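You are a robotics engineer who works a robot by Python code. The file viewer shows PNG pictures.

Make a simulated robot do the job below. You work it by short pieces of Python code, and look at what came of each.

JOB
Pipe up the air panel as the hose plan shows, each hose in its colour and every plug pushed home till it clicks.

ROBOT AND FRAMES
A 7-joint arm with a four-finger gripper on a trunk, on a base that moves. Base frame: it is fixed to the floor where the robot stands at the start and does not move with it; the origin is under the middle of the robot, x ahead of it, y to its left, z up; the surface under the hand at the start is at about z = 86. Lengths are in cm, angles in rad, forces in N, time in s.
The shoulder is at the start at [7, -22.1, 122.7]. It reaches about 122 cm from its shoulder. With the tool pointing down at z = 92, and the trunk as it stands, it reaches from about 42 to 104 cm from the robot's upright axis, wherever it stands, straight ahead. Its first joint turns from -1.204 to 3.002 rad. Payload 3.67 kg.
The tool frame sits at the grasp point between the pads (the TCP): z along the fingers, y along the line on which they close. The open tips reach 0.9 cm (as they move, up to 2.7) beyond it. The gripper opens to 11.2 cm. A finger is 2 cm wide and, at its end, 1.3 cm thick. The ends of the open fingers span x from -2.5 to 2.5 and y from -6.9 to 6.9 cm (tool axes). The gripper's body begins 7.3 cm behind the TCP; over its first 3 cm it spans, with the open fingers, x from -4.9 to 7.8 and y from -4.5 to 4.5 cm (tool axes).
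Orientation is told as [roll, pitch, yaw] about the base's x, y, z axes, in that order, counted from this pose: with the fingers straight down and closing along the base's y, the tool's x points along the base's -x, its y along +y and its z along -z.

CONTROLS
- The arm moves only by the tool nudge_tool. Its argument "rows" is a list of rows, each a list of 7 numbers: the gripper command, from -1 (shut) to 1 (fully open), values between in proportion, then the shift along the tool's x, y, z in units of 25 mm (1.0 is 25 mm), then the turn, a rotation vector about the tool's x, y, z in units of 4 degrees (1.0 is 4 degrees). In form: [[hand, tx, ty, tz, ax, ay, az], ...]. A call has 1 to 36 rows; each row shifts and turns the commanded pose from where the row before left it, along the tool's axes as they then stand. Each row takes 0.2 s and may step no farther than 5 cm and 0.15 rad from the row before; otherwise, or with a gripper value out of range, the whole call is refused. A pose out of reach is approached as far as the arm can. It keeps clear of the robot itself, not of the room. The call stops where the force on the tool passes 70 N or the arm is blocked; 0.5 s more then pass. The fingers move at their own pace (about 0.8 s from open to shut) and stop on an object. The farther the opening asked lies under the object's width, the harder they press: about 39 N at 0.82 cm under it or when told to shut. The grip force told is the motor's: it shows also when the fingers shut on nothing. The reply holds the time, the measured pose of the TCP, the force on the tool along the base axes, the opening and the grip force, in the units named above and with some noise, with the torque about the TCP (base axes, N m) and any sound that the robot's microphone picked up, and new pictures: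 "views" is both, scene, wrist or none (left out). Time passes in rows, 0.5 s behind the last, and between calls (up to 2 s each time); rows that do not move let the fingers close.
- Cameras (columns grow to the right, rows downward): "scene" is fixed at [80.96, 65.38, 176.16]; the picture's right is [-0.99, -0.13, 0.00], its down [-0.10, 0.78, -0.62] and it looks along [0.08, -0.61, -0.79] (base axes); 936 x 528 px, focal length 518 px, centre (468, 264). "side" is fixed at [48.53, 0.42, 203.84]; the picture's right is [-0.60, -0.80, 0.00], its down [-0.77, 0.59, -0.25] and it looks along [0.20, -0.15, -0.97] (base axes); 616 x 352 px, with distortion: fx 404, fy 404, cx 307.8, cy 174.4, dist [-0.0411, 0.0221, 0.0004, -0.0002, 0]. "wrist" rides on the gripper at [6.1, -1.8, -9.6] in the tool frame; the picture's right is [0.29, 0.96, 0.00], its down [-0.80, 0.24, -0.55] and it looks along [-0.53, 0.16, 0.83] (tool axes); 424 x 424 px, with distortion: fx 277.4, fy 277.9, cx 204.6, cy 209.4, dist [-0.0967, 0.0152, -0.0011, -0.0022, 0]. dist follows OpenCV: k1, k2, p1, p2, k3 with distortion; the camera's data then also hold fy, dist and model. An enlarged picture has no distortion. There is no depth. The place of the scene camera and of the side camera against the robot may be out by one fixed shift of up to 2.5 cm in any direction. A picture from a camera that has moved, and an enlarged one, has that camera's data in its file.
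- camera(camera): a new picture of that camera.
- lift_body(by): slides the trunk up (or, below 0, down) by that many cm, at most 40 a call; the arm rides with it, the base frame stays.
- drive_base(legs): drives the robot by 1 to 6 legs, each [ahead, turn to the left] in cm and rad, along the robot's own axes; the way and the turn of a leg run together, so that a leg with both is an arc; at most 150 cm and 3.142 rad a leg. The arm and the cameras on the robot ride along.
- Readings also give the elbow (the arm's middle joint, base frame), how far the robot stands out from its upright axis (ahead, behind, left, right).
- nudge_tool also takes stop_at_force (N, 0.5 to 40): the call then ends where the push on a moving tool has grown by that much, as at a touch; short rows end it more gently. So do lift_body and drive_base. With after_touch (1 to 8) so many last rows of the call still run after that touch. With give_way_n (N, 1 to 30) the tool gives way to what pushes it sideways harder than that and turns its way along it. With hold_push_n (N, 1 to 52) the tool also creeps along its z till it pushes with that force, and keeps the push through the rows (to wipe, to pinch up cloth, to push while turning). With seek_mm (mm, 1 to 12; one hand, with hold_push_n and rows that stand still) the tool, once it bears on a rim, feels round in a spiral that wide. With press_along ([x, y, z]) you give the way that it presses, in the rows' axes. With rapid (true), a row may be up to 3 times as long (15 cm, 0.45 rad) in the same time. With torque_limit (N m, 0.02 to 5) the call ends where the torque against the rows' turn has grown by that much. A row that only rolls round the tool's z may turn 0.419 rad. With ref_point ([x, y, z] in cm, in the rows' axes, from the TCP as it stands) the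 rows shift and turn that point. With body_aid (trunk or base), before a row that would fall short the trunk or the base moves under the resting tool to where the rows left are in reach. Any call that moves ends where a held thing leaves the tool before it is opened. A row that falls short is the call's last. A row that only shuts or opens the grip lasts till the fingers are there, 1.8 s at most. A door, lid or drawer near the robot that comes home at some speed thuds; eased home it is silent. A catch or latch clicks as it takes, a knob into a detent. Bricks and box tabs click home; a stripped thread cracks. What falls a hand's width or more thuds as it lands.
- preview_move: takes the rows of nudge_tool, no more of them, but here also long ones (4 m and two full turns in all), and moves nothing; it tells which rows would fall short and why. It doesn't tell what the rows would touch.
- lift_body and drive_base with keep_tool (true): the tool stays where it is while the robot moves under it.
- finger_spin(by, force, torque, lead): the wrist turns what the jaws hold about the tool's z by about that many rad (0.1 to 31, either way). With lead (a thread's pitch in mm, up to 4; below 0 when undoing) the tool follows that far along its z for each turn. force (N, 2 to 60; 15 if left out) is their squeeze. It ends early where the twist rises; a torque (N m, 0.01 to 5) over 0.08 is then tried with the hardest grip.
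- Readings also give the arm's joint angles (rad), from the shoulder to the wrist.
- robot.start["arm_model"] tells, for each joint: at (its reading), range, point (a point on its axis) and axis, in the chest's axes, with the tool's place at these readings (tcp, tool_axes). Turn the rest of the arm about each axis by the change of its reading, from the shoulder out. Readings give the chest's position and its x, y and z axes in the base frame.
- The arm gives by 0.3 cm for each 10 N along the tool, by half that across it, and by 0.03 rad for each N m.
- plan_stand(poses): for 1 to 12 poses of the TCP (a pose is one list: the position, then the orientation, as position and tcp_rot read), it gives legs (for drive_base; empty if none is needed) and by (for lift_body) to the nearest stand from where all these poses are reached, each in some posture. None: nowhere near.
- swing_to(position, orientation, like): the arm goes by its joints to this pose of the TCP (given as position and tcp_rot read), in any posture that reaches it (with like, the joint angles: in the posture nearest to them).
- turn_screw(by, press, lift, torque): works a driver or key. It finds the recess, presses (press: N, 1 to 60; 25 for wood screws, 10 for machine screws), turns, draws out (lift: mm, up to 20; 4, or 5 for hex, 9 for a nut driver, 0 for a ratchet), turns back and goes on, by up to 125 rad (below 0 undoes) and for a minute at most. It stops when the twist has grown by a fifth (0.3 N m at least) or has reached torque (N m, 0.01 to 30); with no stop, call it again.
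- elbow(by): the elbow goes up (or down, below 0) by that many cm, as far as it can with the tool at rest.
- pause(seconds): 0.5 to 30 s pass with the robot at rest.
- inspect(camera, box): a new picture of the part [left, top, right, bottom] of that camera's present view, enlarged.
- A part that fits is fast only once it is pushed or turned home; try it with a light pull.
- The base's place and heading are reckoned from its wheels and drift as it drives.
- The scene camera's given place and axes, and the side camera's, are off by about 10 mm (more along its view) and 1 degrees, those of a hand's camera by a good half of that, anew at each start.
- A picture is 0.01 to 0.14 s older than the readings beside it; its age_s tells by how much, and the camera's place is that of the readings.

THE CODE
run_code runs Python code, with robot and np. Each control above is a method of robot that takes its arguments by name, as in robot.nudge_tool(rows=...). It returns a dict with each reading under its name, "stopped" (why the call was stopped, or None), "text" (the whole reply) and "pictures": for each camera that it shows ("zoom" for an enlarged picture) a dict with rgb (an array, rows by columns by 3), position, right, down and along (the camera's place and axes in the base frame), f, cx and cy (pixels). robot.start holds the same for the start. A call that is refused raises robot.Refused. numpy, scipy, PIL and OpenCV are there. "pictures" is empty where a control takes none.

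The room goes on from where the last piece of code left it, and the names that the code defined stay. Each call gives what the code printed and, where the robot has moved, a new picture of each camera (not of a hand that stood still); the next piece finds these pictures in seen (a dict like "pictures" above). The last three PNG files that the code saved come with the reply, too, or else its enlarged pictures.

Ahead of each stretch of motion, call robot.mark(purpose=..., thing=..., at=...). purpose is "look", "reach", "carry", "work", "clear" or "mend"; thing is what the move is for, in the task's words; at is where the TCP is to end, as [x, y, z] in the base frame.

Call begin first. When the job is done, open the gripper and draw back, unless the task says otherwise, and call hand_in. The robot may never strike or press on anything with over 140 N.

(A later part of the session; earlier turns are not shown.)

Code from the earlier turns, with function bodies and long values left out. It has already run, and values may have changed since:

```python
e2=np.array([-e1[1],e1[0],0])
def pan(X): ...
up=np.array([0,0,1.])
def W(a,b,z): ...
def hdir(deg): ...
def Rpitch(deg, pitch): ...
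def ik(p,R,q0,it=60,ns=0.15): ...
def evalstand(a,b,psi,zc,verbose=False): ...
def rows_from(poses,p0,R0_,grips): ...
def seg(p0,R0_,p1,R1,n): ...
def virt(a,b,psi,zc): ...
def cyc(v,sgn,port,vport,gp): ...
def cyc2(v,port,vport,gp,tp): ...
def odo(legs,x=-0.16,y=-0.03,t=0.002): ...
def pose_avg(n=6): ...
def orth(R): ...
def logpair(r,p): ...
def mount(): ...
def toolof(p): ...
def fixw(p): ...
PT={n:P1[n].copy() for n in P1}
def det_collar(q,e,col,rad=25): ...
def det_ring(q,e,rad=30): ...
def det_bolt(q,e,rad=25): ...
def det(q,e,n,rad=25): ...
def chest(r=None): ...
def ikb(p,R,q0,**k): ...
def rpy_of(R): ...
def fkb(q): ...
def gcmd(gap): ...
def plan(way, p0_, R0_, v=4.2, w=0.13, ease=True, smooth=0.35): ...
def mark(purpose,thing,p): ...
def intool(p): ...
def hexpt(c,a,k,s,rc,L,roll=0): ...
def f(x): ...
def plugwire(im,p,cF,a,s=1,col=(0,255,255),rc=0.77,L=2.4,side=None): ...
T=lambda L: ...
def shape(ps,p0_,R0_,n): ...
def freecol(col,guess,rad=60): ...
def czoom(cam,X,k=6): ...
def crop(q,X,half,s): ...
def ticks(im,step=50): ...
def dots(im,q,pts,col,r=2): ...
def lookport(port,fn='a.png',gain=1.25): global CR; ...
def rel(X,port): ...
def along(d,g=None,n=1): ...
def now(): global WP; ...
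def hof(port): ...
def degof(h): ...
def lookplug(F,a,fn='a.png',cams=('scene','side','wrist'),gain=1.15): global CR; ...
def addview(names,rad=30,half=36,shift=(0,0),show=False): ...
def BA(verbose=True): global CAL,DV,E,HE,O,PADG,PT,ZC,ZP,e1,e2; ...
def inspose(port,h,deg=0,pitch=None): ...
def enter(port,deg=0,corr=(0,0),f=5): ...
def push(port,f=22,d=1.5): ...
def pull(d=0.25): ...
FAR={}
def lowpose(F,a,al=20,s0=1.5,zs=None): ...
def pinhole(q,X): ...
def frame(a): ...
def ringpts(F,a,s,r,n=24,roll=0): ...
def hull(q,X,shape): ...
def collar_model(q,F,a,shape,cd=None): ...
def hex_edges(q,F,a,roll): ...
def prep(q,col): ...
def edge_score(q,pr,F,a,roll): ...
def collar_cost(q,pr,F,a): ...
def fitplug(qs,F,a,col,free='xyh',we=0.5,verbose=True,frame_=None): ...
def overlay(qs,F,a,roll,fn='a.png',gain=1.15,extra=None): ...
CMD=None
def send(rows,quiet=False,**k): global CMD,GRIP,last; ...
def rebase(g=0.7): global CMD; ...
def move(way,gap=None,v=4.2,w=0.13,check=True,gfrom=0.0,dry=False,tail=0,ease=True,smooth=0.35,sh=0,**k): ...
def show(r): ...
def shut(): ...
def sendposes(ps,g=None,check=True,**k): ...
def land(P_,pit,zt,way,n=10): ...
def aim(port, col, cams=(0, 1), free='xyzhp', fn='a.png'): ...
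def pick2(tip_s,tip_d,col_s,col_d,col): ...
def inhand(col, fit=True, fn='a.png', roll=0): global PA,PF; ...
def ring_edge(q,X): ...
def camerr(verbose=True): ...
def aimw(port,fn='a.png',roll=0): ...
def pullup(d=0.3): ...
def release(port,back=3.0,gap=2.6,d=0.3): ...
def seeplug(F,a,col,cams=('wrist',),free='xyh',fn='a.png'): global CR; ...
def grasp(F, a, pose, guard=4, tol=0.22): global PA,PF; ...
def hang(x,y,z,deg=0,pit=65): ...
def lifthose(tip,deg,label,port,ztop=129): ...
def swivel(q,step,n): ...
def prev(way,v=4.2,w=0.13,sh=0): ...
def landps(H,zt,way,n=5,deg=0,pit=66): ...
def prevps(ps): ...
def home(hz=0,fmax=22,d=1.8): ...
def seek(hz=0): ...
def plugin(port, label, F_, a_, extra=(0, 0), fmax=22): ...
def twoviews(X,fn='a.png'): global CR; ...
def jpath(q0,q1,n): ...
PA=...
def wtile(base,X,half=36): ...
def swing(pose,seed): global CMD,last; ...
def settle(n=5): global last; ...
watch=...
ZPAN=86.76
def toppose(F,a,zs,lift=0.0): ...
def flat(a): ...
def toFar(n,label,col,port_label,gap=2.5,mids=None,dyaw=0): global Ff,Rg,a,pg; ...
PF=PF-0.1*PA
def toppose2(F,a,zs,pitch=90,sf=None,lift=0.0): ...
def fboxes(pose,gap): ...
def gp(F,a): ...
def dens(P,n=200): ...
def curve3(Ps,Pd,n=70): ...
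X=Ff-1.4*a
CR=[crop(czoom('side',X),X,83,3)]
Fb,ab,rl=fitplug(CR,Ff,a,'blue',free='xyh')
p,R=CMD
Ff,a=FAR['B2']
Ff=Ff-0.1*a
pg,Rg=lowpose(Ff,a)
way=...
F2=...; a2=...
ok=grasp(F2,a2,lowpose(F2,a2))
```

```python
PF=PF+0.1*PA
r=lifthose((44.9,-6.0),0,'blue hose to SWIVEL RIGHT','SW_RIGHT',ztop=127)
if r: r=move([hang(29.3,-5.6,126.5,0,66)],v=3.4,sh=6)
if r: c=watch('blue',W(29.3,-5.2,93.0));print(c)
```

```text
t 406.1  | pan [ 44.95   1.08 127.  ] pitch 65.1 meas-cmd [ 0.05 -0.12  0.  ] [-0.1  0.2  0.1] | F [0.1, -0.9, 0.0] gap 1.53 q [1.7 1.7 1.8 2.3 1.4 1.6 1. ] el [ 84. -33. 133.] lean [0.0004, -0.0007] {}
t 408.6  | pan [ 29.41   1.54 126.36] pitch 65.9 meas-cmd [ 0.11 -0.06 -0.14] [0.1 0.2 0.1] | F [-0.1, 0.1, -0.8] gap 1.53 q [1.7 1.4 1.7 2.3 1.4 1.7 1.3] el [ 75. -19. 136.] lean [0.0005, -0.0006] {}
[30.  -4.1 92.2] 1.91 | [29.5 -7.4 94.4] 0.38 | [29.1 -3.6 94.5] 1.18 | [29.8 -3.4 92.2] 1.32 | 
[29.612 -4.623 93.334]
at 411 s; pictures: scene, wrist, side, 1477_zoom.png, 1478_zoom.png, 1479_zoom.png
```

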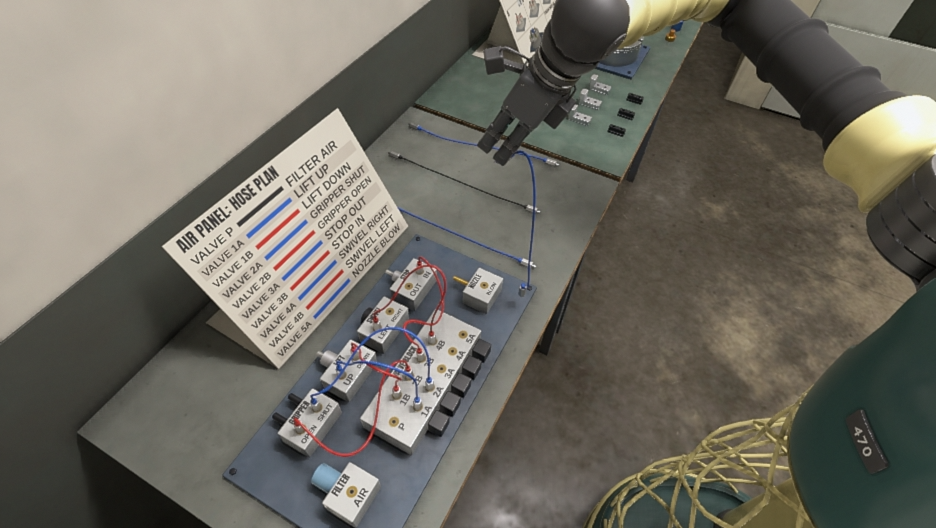

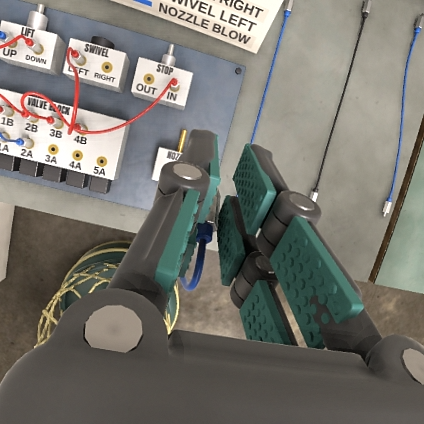

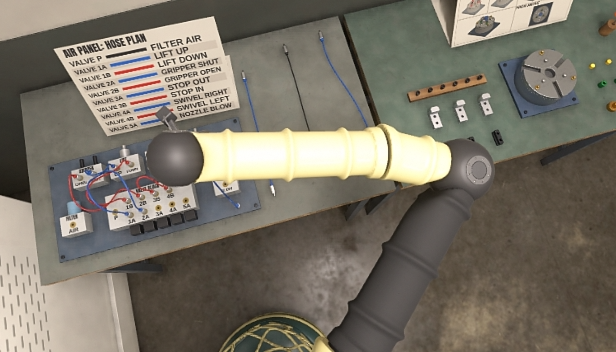

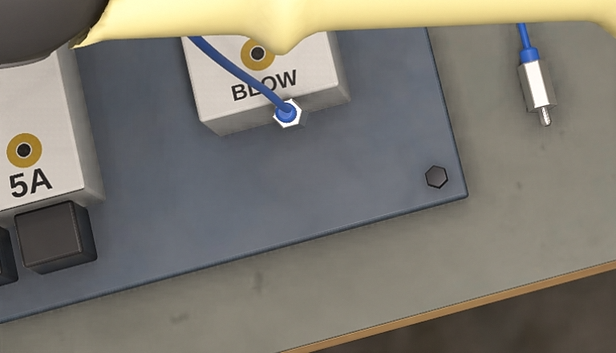

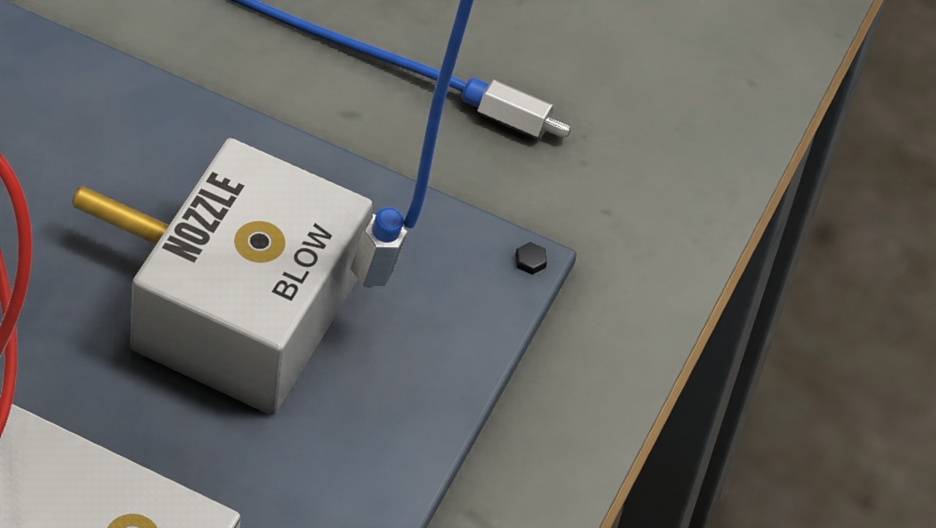

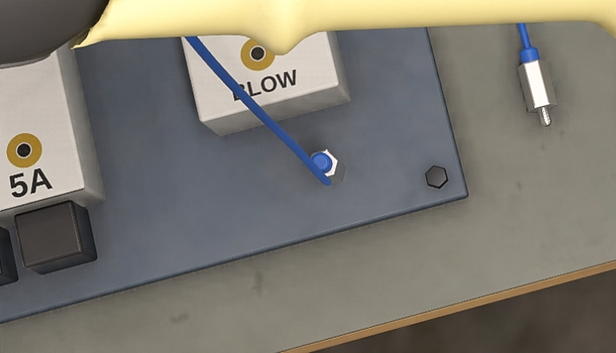

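```python
c=watch('blue',W(29.3,-5.2,93.0),6);print(c)
```

```text
[29.2 -3.8 95. ] 1.06 | [29.8 -3.9 92. ] 1.4 | [29.8 -6.7 93.8] 0.19 | [29.1 -3.9 93.9] 1.14 | [29.7 -3.4 92. ] 1.15 | [29.8 -6.6 93.7] 0.26 | 
[29.559 -4.722 93.411]
at 415 s; pictures: 1490_zoom.png, 1491_zoom.png, 1492_zoom.png
```

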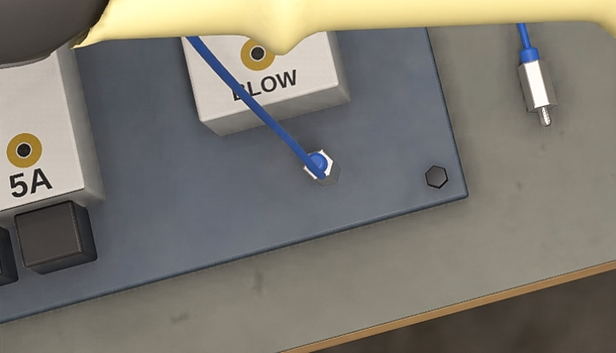

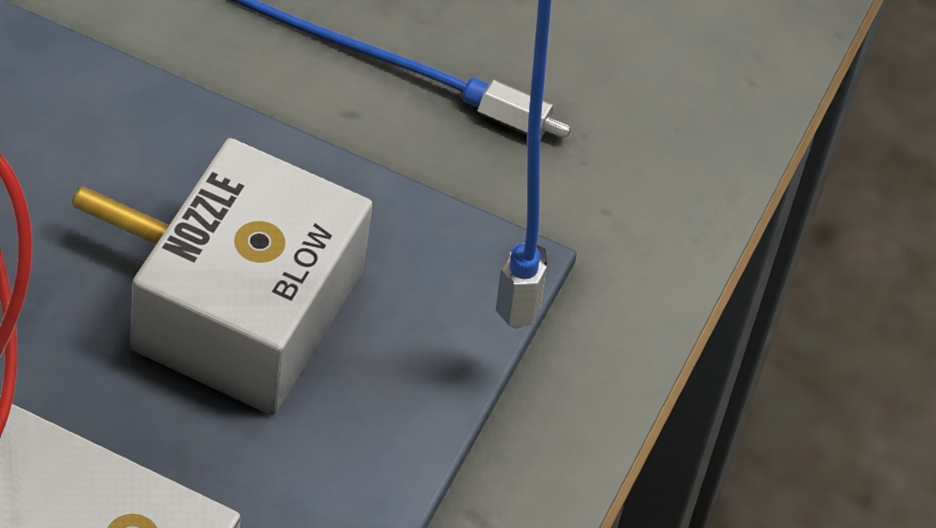

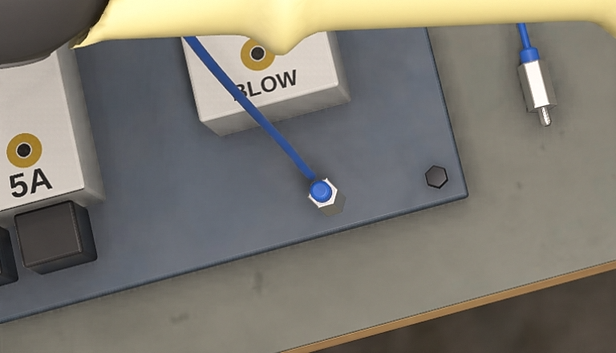

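```python
last=robot.pause(seconds=12);c=watch('blue',W(29.3,-5.2,93.0),3);print(c)
```

```text
[29.5 -4.5 93. ] 0.0 | [29.5 -4.5 93. ] 0.0 | [29.5 -4.5 93. ] 0.01 | 
[29.506 -4.497 93.027]
at 430 s; pictures: scene, wrist, side, 1497_zoom.png, 1498_zoom.png, 1499_zoom.png
```

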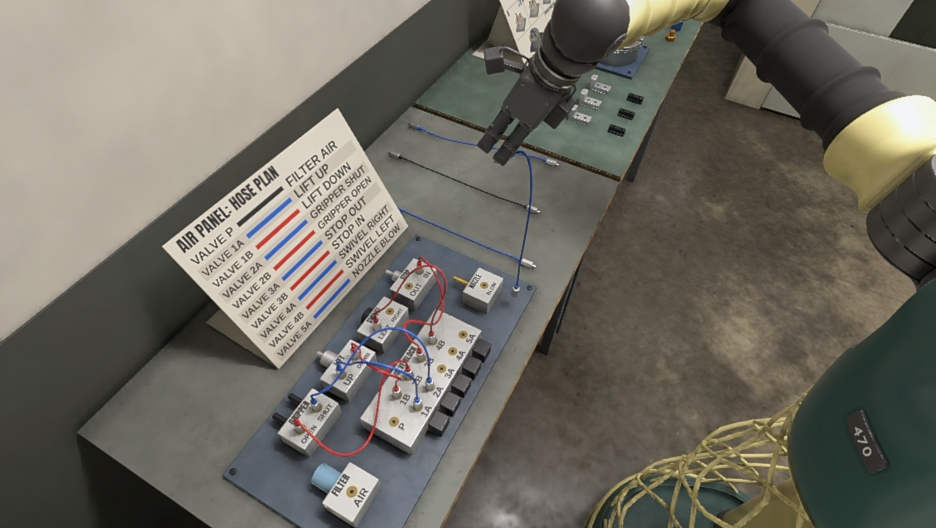

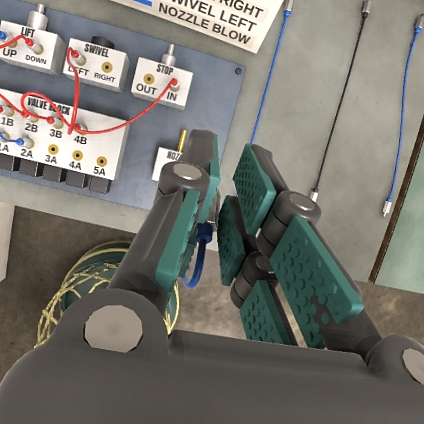

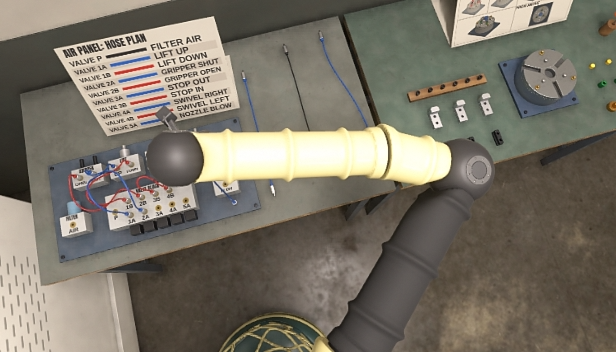

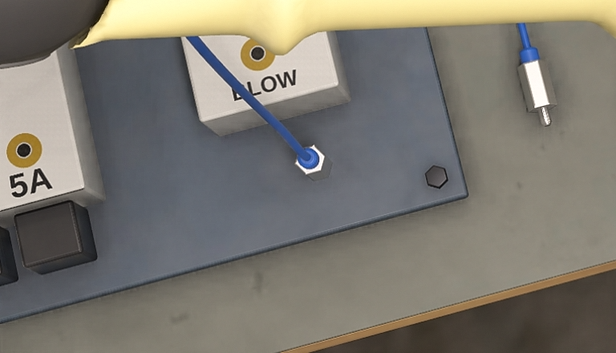

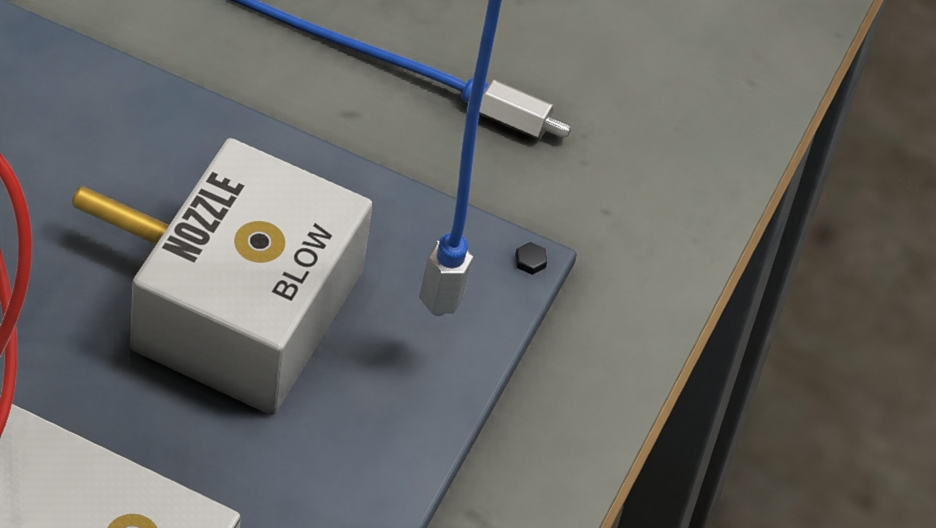

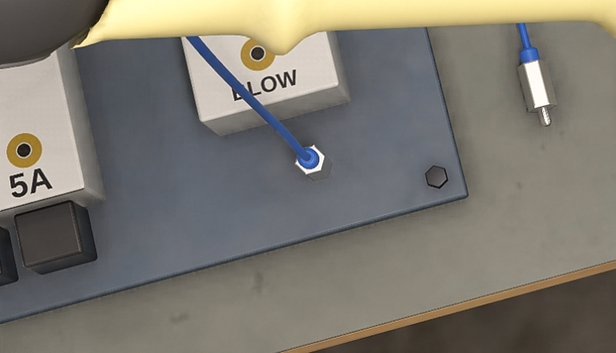

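```python
way=[(W(24.5,1.0,120.8),Rpitch(0,69)),(W(20.5,4.5,115.5),Rpitch(0,81)),(W(20,13.5,109.5),Rpitch(0,98)),(W(15,17.6,102.5),Rpitch(0,109)),inspose('SW_RIGHT',3.0)]
ps=landps((29.3,-6.2),124.1,way,6)
print(len(ps),prevps(ps))
r=sendposes(ps)
if r: F_,a_=aim('SW_RIGHT','blue',free='xyz')
```

```text
24 every row is in reach
t 434.8  | pan [13.81 17.41 97.18] pitch 109.8 meas-cmd [ 0.21  0.06 -0.  ] [ 0.2  0.1 -0.3] | F [0.3, -0.7, -0.2] gap 1.53 q [1.3 0.9 1.6 1.4 1.7 1.6 1. ] el [ 52.  -4. 125.] lean [0.0003, -0.0006] {}
fit: shift [-0.06  0.25  0.05  0.    0.  ] roll 2 collar [0.44, 0.52] edges [0.65, 0.62]
face-port [0.25 0.05 3.06] tip [0.25 0.05 2.09] tilt deg [-0.  0.] vs cmd [0.25 0.05 0.06]
at 435 s; pictures: scene, wrist, side, a.png
```

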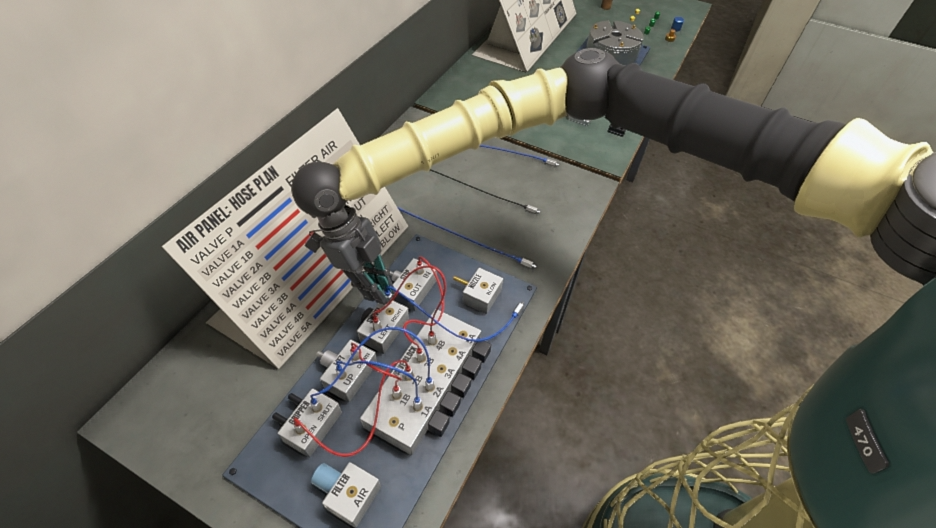

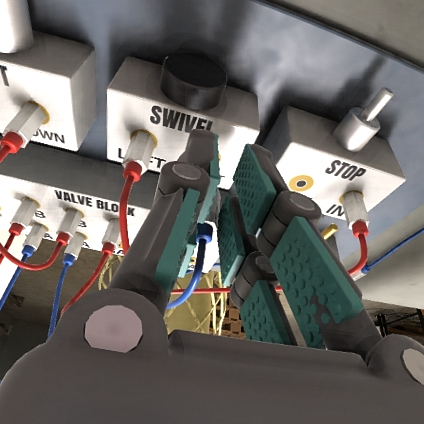

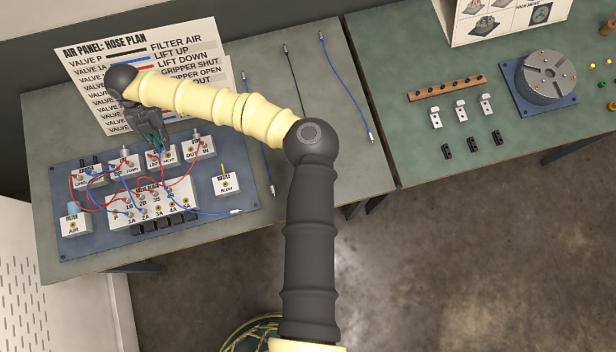

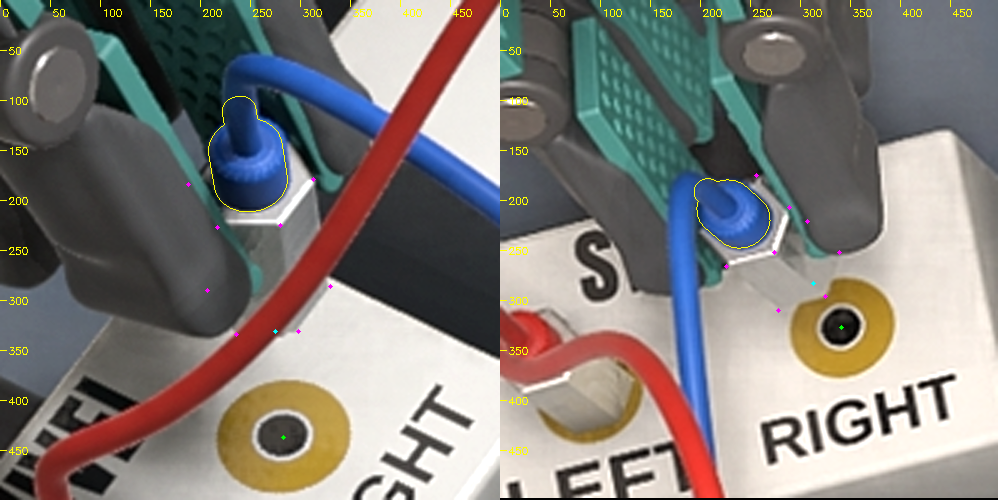

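```python
print(plugin('SW_RIGHT','SWIVEL RIGHT',F_,a_)); twoviews(W(28,-5.3,87.4))
```

```text
t 437.2 stopped in row 8: the force on the tool chang | pan [13.43 17.35 94.87] pitch 110.1 meas-cmd [0. 0. 0.] [-0.  -0.1  0. ] | F [-1.5, -2.0, 1.8] gap 1.53 q [1.3 0.8 1.6 1.3 1.7 1.6 1. ] el [ 51.  -4. 124.] lean [0.0001, -0.0007] {}
h at first touch 0.76
t 439.9  | pan [13.45 17.36 94.1 ] pitch 110.7 meas-cmd [0.02 0.02 1.03] [-0.6  0.   0.1] | F [-3.1, -4.3, 19.1] gap 1.53 q [1.3 0.8 1.6 1.3 1.7 1.6 1. ] el [ 50.  -4. 124.] lean [-0.0013, -0.0003] {'heard': 'snap'}
h -0.01
t 440.9  | pan [13.55 17.38 94.15] pitch 109.9 meas-cmd [ 0.11  0.04 -0.14] [ 0.1 -0.   0. ] | F [-1.1, -1.1, -4.3] gap 1.53 q [1.3 0.8 1.6 1.3 1.7 1.6 1. ] el [ 51.  -4. 124.] lean [0.0006, -0.0009] {'mean force': [-1.47, -1.17, -3.32]}
pull [-1.47, -1.17, -3.32] h 0.04
True
at 441 s; pictures: scene, wrist, side, a.png
```

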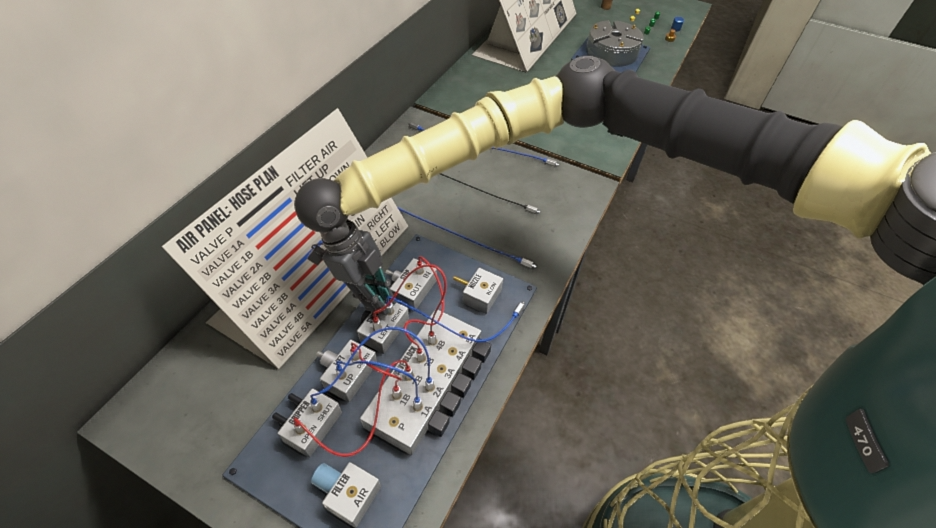

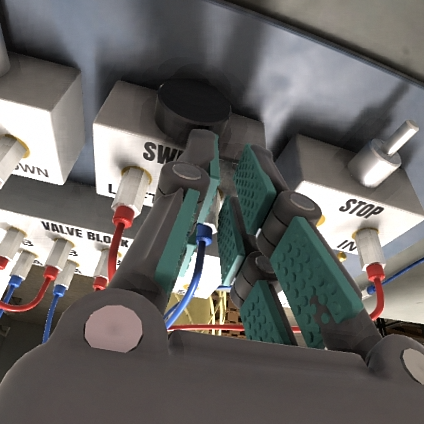

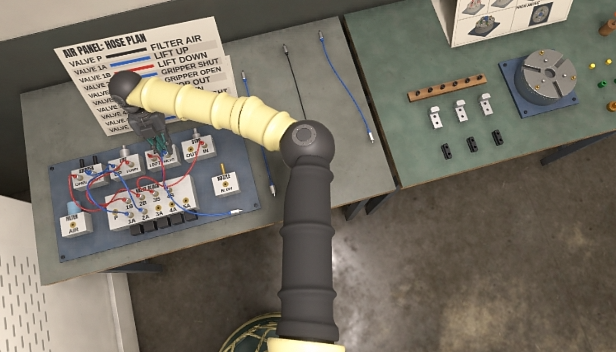

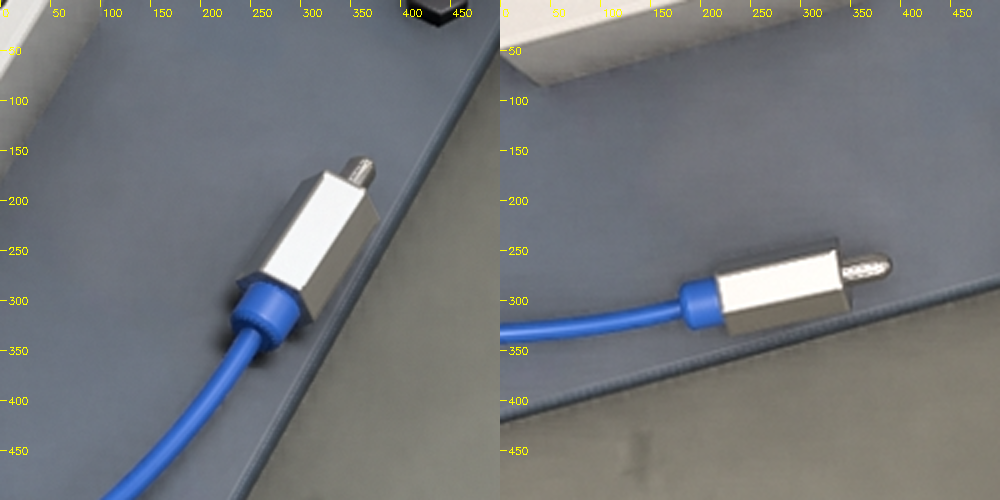

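```python
Ff,a=pick2((366,158),(893-500,264),(255,330),(683-500,308),'blue')
pg,Rg=toppose(Ff,flat(a),ZPAN);dg=degof(-a);print(pan(pg),dg)
p,R=CMD
way=[(p-R[:,2]*4.5+1.5*up,R),(W(21,15,105),Rpitch(0.2*dg,104)),(W(25.5,4,105),Rpitch(0.62*dg,95)),(pg+9*up+0.5*e2,Rpitch(0.94*dg,90)),(pg+3.5*up,Rg)]
print(prev(way))
```

```text
len 4.15 [0.03 0.03 0.   0.  ]
fit: shift [ 0.36 -0.02 -0.11  0.08  0.35] roll 1 collar [0.21, 0.06] edges [0.97, 0.86]
[29.659 -6.216 87.47 ] pin heading -93.1 dip 0.1
[26.464 -6.043 89.58 ] 86.90732403707663
17 every row is in reach
at 441 s; pictures: scene, wrist, side, a.png
```

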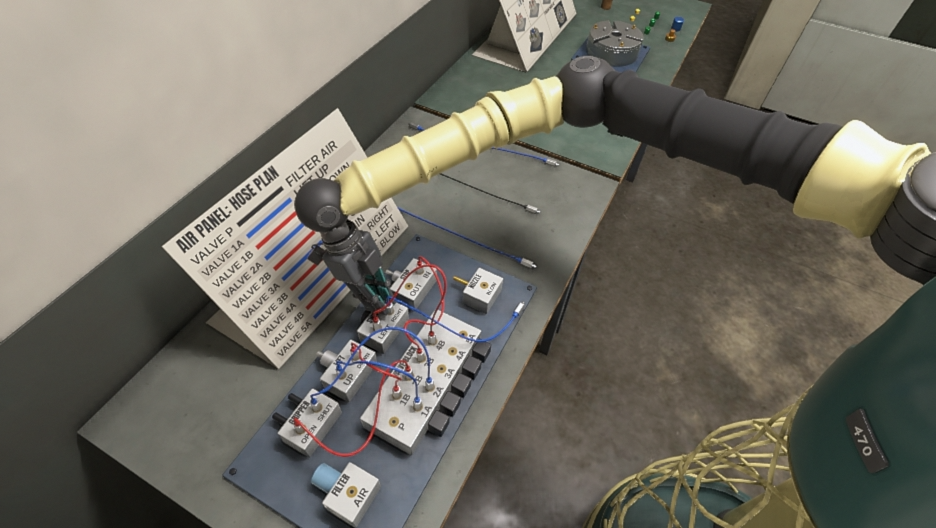

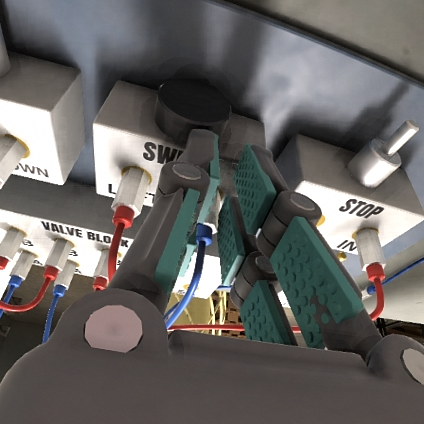

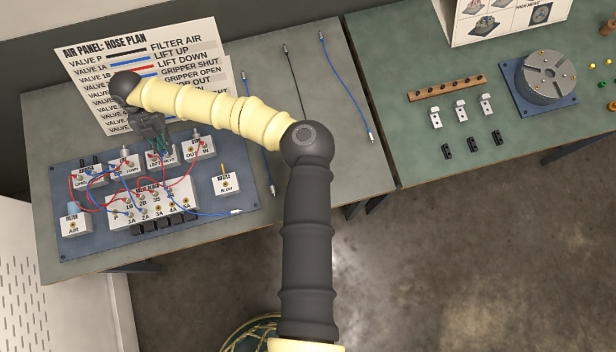

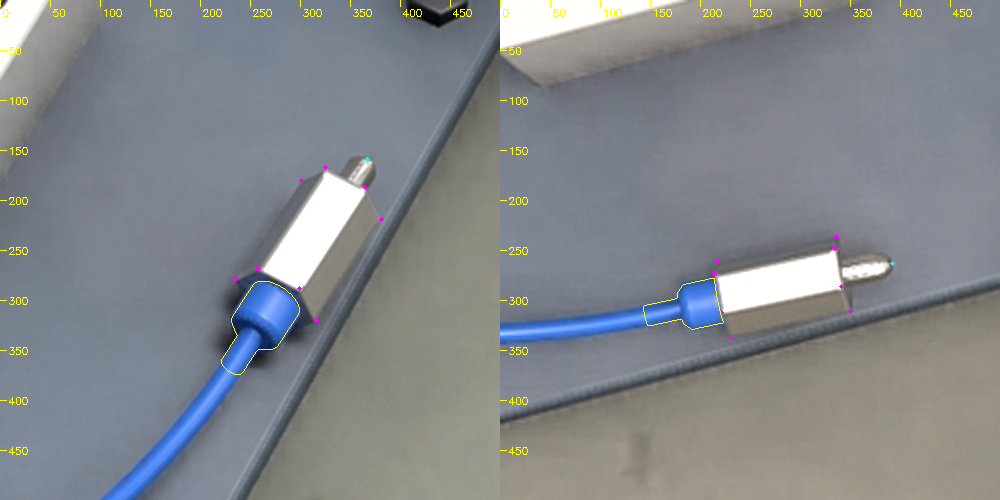

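```python
release('SWIVEL RIGHT');p,R=CMD
mark('reach','free plug of the blue hose',pg)
way=[(p-R[:,2]*4.5+1.5*up,R),(W(21,16,104.5),Rpitch(0.2*dg,104)),(W(26,4,104.5),Rpitch(0.62*dg,95)),(pg+9*up+0.5*e2,Rpitch(0.94*dg,90)),(pg+3.5*up,Rg)]
r=move(way,gap=2.6,tail=1)
if r: F2,a2=seeplug(Ff,flat(a),'blue')
```

```text
t 441.8  | pan [13.5  17.39 94.1 ] pitch 109.9 meas-cmd [0.07 0.04 0.11] [0.2 0.1 0. ] | F [0.6, -1.0, 2.7] gap 2.54 q [1.3 0.8 1.6 1.3 1.7 1.6 1. ] el [ 50.  -4. 124.] lean [0.0001, -0.0007] {'mean force': [-0.82, -0.61, 3.04]}
t 445.8  | pan [26.51 -6.22 93.03] pitch 89.9 meas-cmd [ 0.05 -0.17 -0.05] [-0.1  0.1 -0.3] | F [0.2, -0.2, 0.6] gap 2.54 q [ 1.3  1.3  1.5  2.2  1.3  1.3 -0.1] el [ 72. -16. 128.] lean [0.0003, -0.0006] {}
fit: shift [-0.03  0.07  0.    0.06  0.  ] roll -0 collar [0.09] edges [0.85]
[29.62 -6.3  87.47] pin heading -93.5 dip -0.0
at 446 s; pictures: scene, wrist, side, a.png
```

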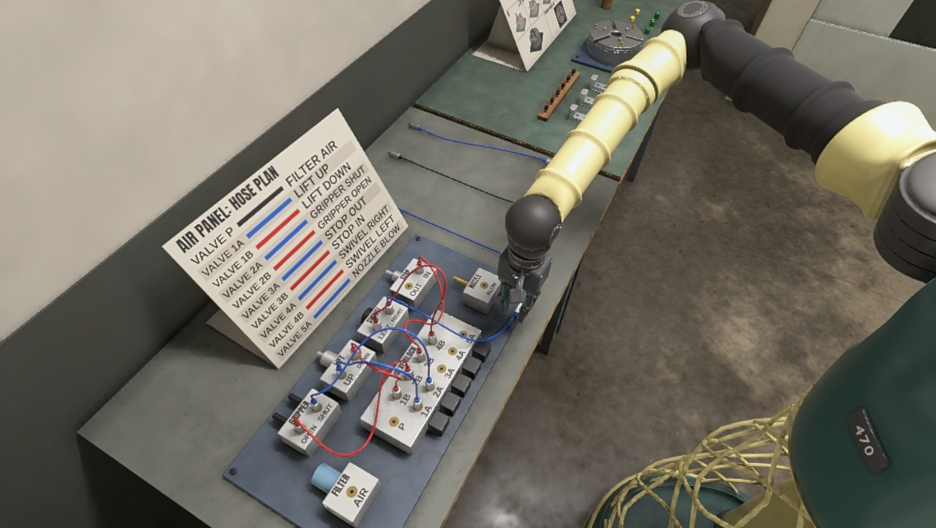

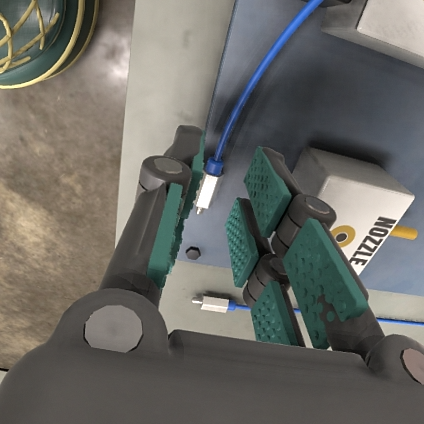

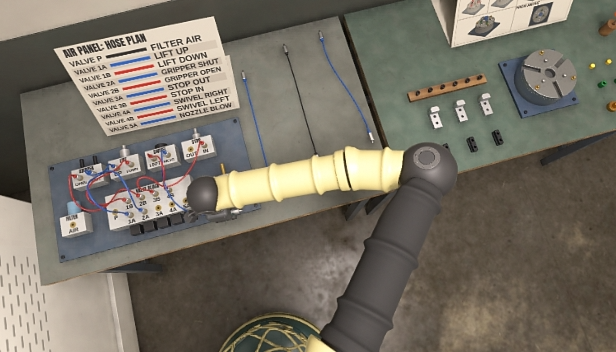

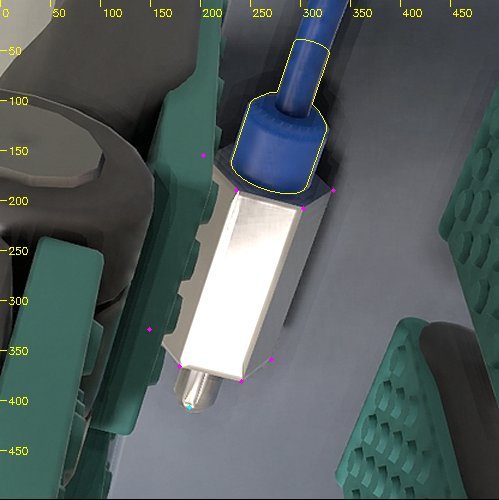

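```python
ok=grasp(F2,a2,toppose(F2,flat(a2),ZPAN));print(ok,PF,PA)
if ok: q=inhand('blue')
```

```text
t 447.7  | pan [26.21 -6.02 89.51] pitch 89.9 meas-cmd [-0.12 -0.08 -0.1 ] [-0.1  0.1  0.1] | F [-0.2, 0.2, 0.3] gap 2.54 q [ 1.2  1.3  1.5  2.2  1.2  1.3 -0.1] el [ 71. -15. 127.] lean [0.0002, -0.0006] {}
t 448.9  | pan [26.19 -6.01 89.57] pitch 89.8 meas-cmd [-0.14 -0.06 -0.04] [-0.1  0.2 -0.4] | F [-0.2, 0.6, -0.1] gap 1.52 q [ 1.2  1.3  1.5  2.2  1.2  1.3 -0.1] el [ 71. -15. 127.] lean [0.0003, -0.0006] {'mean force': [-0.06, 0.13, 0.06]}
True [-3.2   0.    2.11] [-1.  0. -0.]
at 449 s; pictures: scene, wrist, side, a.png
```

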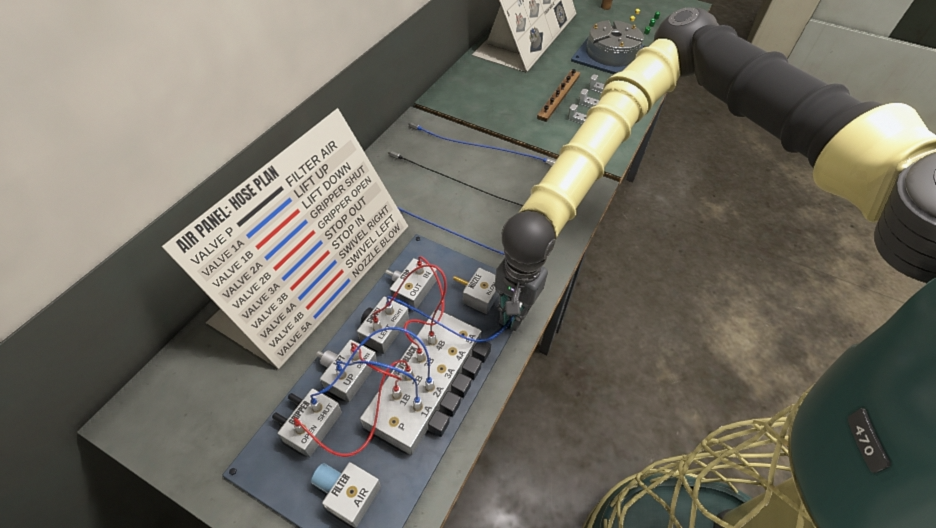

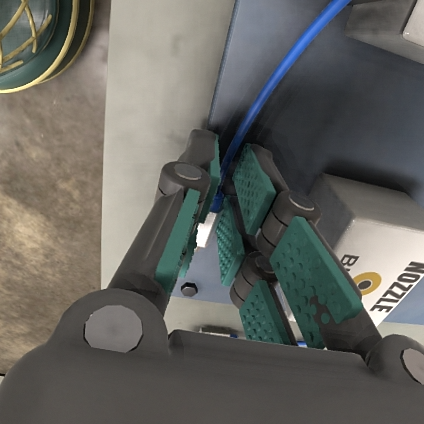

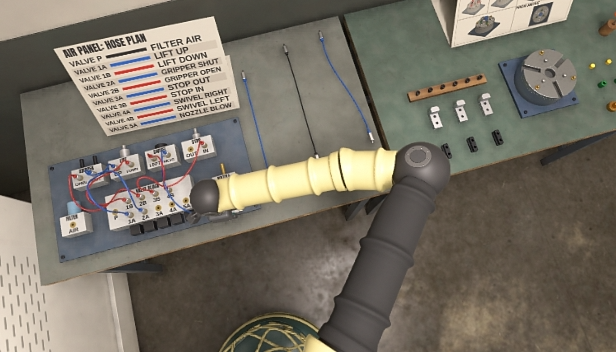

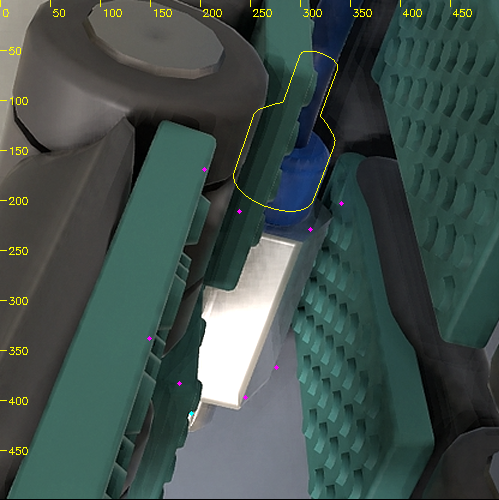

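```python
PF[0]-=0.1
p,R=CMD
mark('carry','blue hose to valve 4A',inspose('4A',0,15)[0])
way=[(p+4.5*up,R),(W(23,-5,101),Rpitch(62,62)),(W(17,-4.5,104),Rpitch(28,28)),inspose('4A',6.5,15,8),inspose('4A',2.4,15)]
r=move(way,v=3.6,w=0.12,tail=1)
if r: F_,a_=aimw('4A')
```

```text
PREVIEW 22 would fall short: row 15 (row 15: joint 4 at its end (1 is at the shoulder); short by 0.9 cm and 0.122 rad; another posture of the arm reaches the last pose; with body_aid the robot looks for a place from which the rows are in reach)
at 449 s; pictures: scene, wrist, side
```

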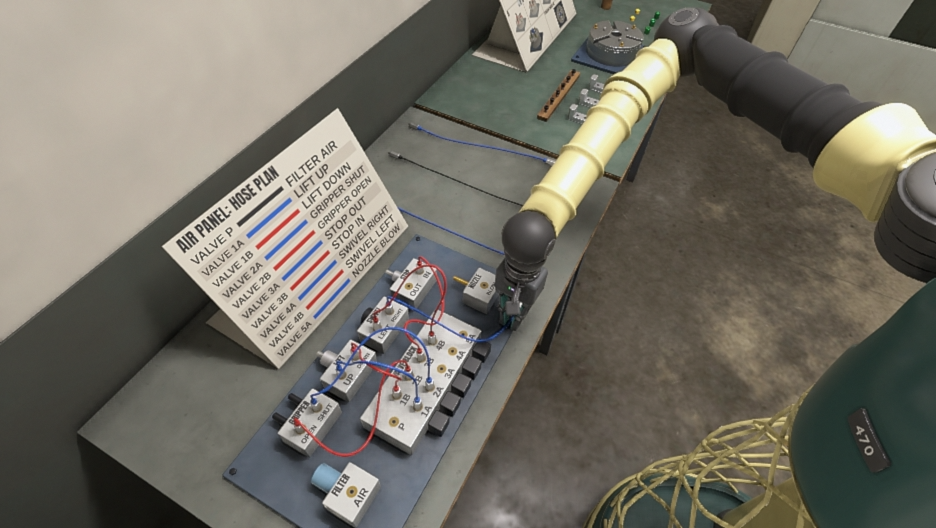

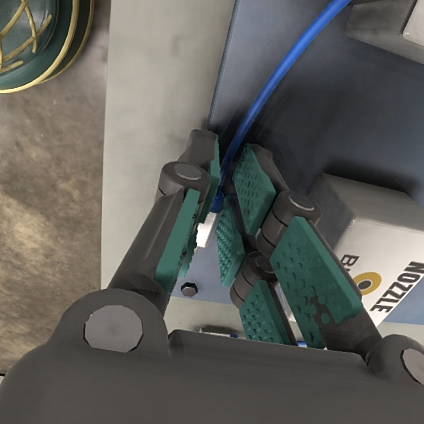

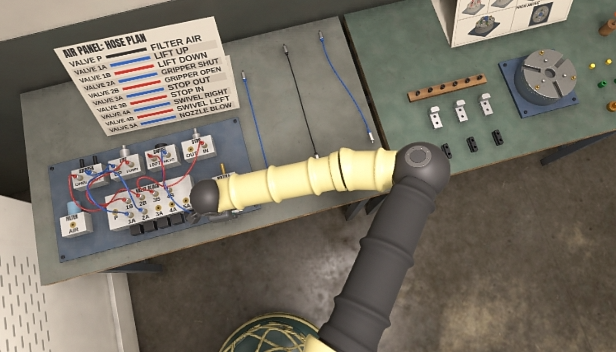

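```python
print([(j['range']) for j in robot.start['arm_model']['joints']] if 'joints' in robot.start['arm_model'] else robot.start['arm_model'])
for mids in ([(W(21,-4,100.5),Rpitch(62,66)),(W(15,-2.5,103),Rpitch(28,32))],[(W(21,-4,100.5),Rpitch(55,70)),(W(14.5,-2.5,102.5),Rpitch(22,36))],[(W(21,-4,100),Rpitch(66,62)),(W(14.5,-2.5,102),Rpitch(35,28))]):
    way=[(p+4.5*up,R)]+mids+[inspose('4A',6,15,10),inspose('4A',2.4,15)]
    print(prev(way,3.6,0.12))
q0=np.array([0.9,0.8,1.4,2.2,-0.7,1.7,1.8])
for port,dg_ in (('4A',15),('3A',10),('5A',15),('5A',0),('NOZZLE',0),('NOZZLE',15),('NOZZLE',-15),('NOZZLE',30),('P',0),('P',-15),('FILTER',0),('FILTER',15)):
    print(port,dg_,[np.round(x,2) for x in ikb(*inspose(port,2.4,dg_),q0,ns=0)])
```

```text
{'at': [2.87473, 0.03316, -0.89989, 2.11272, 0.25098, -0.85085, -1.05331], 'range': [[-1.15192, 2.96706], [-0.40143, 2.56563], [-2.56563, 2.56563], [0.03491, 2.51327], [-2.86234, 2.86234], [-2.00713, 2.00713], [-3.00197, 3.00197]], 'point': [[6.99, -13.56, 0.01], [6.99, -22.1, 0.02], [11.1, -22.61, 15.06], [22.86, -26.66, 49.46], [30.52, -38.28, 42.01], [42.66, -59.62, 20.5], [42.66, -59.62, 15.0]], 'axis': [[0.0, -1.0, 0.0004], [0.9646, -0.0001, -0.2637], [0.2635, -0.0327, 0.9641], [0.7609, 0.6213, -0.1869], [0.372, -0.6538, -0.6589], [-0.8691, -0.4946, 0.0], [0.0003, -0.0005, -1.0]], 'slides': [False, False, False, False, False, False, False], 'tcp': [42.66, -59.63, -1.65], 'tool_axes': [[-1.0, 0.0002, -0.0003], [0.0002, 1.0, -0.0005], [0.0003, -0.0005, -1.0]]}
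21 every row is in reach
21 every row is in reach
21 every row is in reach
4A 15 [array([ 0.92,  1.01,  1.38,  2.24, -0.76,  1.61,  1.89]), np.float64(0.0), array([ 61.87, -12.46, 113.93])]
3A 10 [array([ 0.91,  0.88,  1.43,  2.19, -0.7 ,  1.74,  1.82]), np.float64(0.0), array([ 56.36, -10.89, 110.81])]
5A 15 [array([ 0.91,  1.09,  1.36,  2.27, -0.79,  1.58,  1.93]), np.float64(0.0), array([ 65.42, -14.07, 115.88])]
5A 0 [array([ 0.86,  0.96,  1.45,  2.24, -0.69,  1.87,  1.84]), np.float64(0.0), array([ 60.3 , -12.67, 111.54])]
NOZZLE 0 [array([ 0.85,  1.22,  1.4 ,  2.29, -0.73,  1.73,  1.99]), np.float64(0.0), array([ 70.59, -17.43, 118.55])]
NOZZLE 15 [array([ 0.9 ,  1.34,  1.31,  2.29, -0.89,  1.43,  2.1 ]), np.float64(0.0), array([ 74.63, -20.22, 122.91])]
NOZZLE -15 [array([ 0.81,  1.09,  1.51,  2.25, -0.61,  2.01,  1.92]), np.float64(0.0), array([ 66.14, -15.44, 114.18])]
NOZZLE 30 [array([ 0.94,  1.45,  1.26,  2.25, -1.1 ,  1.13,  2.27]), np.float64(0.0), array([ 77.7 , -23.21, 126.54])]
P 0 [array([ 0.93,  0.58,  1.53,  1.95, -0.6 ,  1.91,  1.73]), np.float64(0.0), array([ 41.22,  -9.09, 105.84])]
P -15 [array([ 0.71,  0.44,  1.84,  1.83, -0.79,  2.01,  1.52]), np.float64(0.01), array([ 37.32, -15.53,  97.08])]
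FILTER 0 [array([ 0.96,  0.35,  1.56,  1.73, -0.57,  1.9 ,  1.69]), np.float64(0.0), array([ 29.38, -10.15, 104.29])]
FILTER 15 [array([ 0.99,  0.46,  1.5 ,  1.84, -0.58,  1.66,  1.73]), np.float64(0.0), array([ 34.97,  -8.34, 106.46])]
at 449 s; pictures: scene, wrist, side
```

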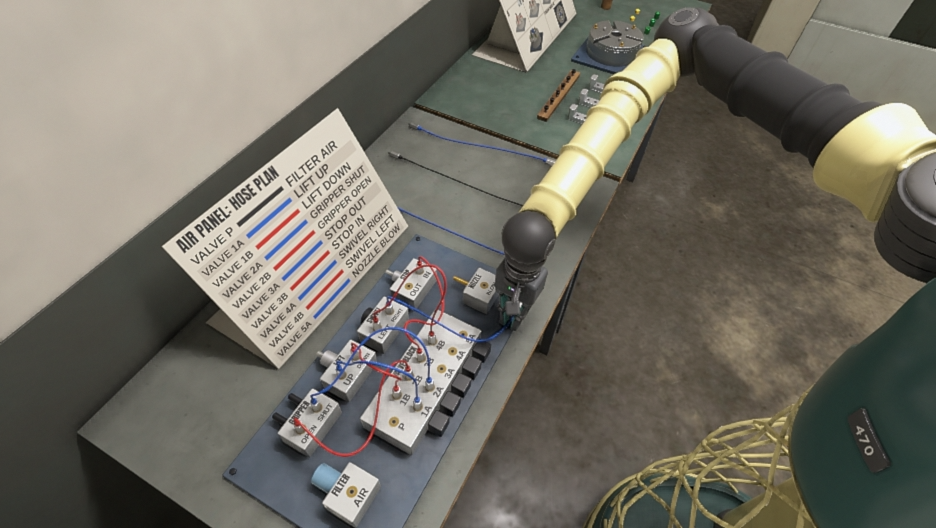

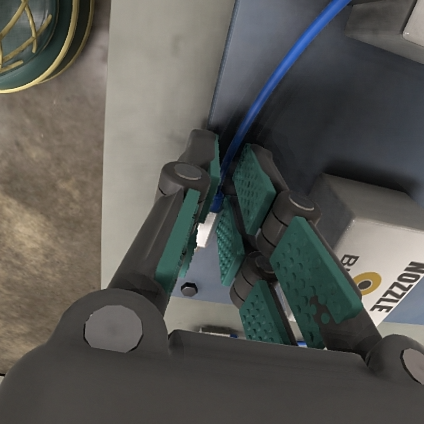

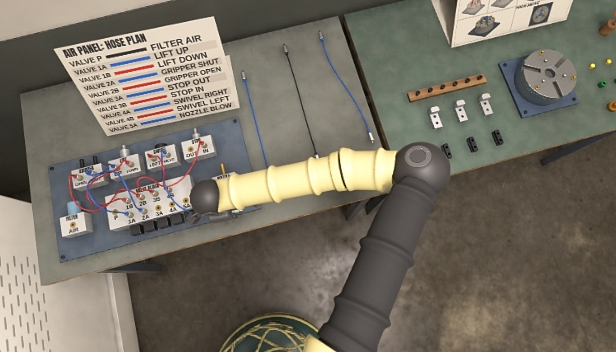

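```python
way=[(p+4.5*up,R),(W(21,-4,100.5),Rpitch(62,66)),(W(15,-2.5,103),Rpitch(28,32)),inspose('4A',6,15,10),inspose('4A',2.4,15)]
r=move(way,v=3.6,w=0.12,tail=1)
if r: F_,a_=aimw('4A')
```

```text
t 454.3  | pan [12.38 -2.1  96.77] pitch -0.2 meas-cmd [-0.17 -0.06  0.1 ] [ 0.2  0.1 -0.1] | F [-0.8, 1.1, 1.1] gap 1.52 q [ 0.8  1.   1.5  2.2 -0.8  1.6  1.8] el [ 63. -14. 112.] lean [0.0002, -0.0006] {}
[('STOP_IN', 18), ('NOZZLE', 24), ('4A', 26), ('LIFT_DOWN', 13), ('3B', 9), ('3A', 24), ('LIFT_UP', 12), ('2B', 21), ('2A', 24), ('1B', 10), ('1A', 20)] rms 0.10 mean 0.07
face-port [-0.02  0.03  2.38] by cam [-0.15  0.01  2.55] by cmd [0.  0.  2.4]
at 454 s; pictures: scene, wrist, side, a.png
```

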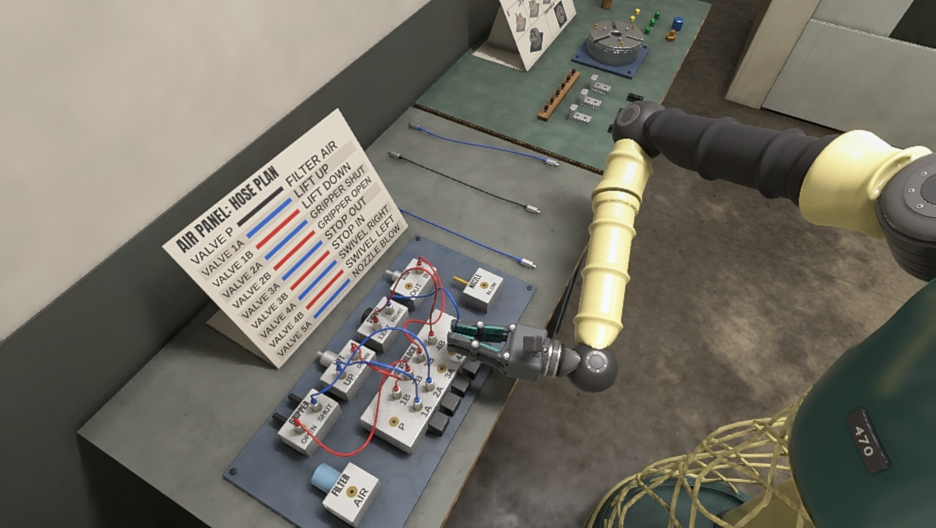

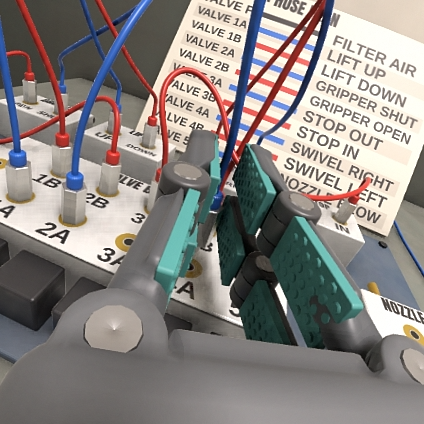

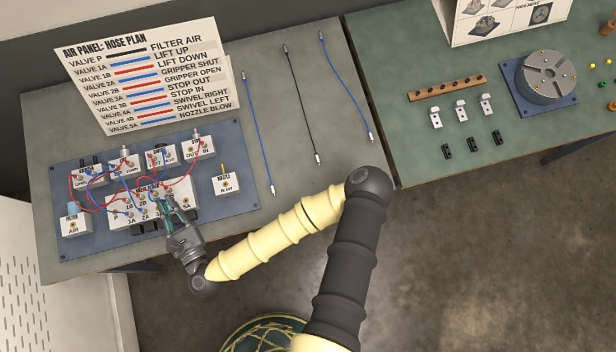

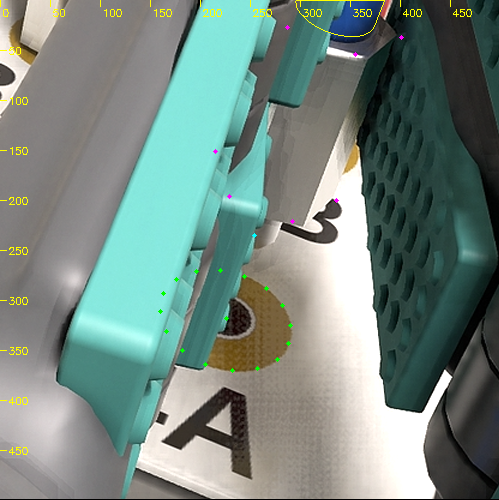

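```python
print(plugin('4A','valve 4A',F_,a_))
```

```text
t 456.2 stopped in row 7: the force on the tool chang | pan [12.47 -2.06 95.  ] pitch -0.1 meas-cmd [0. 0. 0.] [0.  0.1 0. ] | F [0.4, 1.3, -0.7] gap 1.52 q [ 0.8  1.   1.5  2.2 -0.8  1.6  1.9] el [ 63. -14. 111.] lean [0.0002, -0.0004] {}
h at first touch 0.61
t 459.0  | pan [12.45 -1.99 94.03] pitch -1.5 meas-cmd [-0.01  0.06  0.83] [ 1.4  0.4 -0.1] | F [-1.3, -0.8, 21.4] gap 1.52 q [ 0.8  1.   1.5  2.2 -0.8  1.6  1.9] el [ 62. -14. 111.] lean [-0.0012, -0.0002] {'heard': 'snap'}
h -0.36
t 460.1  | pan [12.4  -1.96 94.13] pitch 0.1 meas-cmd [-0.06  0.09 -0.42] [-0.2  0.   0. ] | F [3.5, 2.9, -10.9] gap 1.52 q [ 0.8  1.   1.5  2.2 -0.8  1.6  1.9] el [ 62. -14. 111.] lean [0.0011, -0.0005] {'mean force': [4.28, 2.78, -10.05]}
pull [4.28, 2.78, -10.05] h -0.26
True
at 460 s; pictures: scene, wrist, side
```

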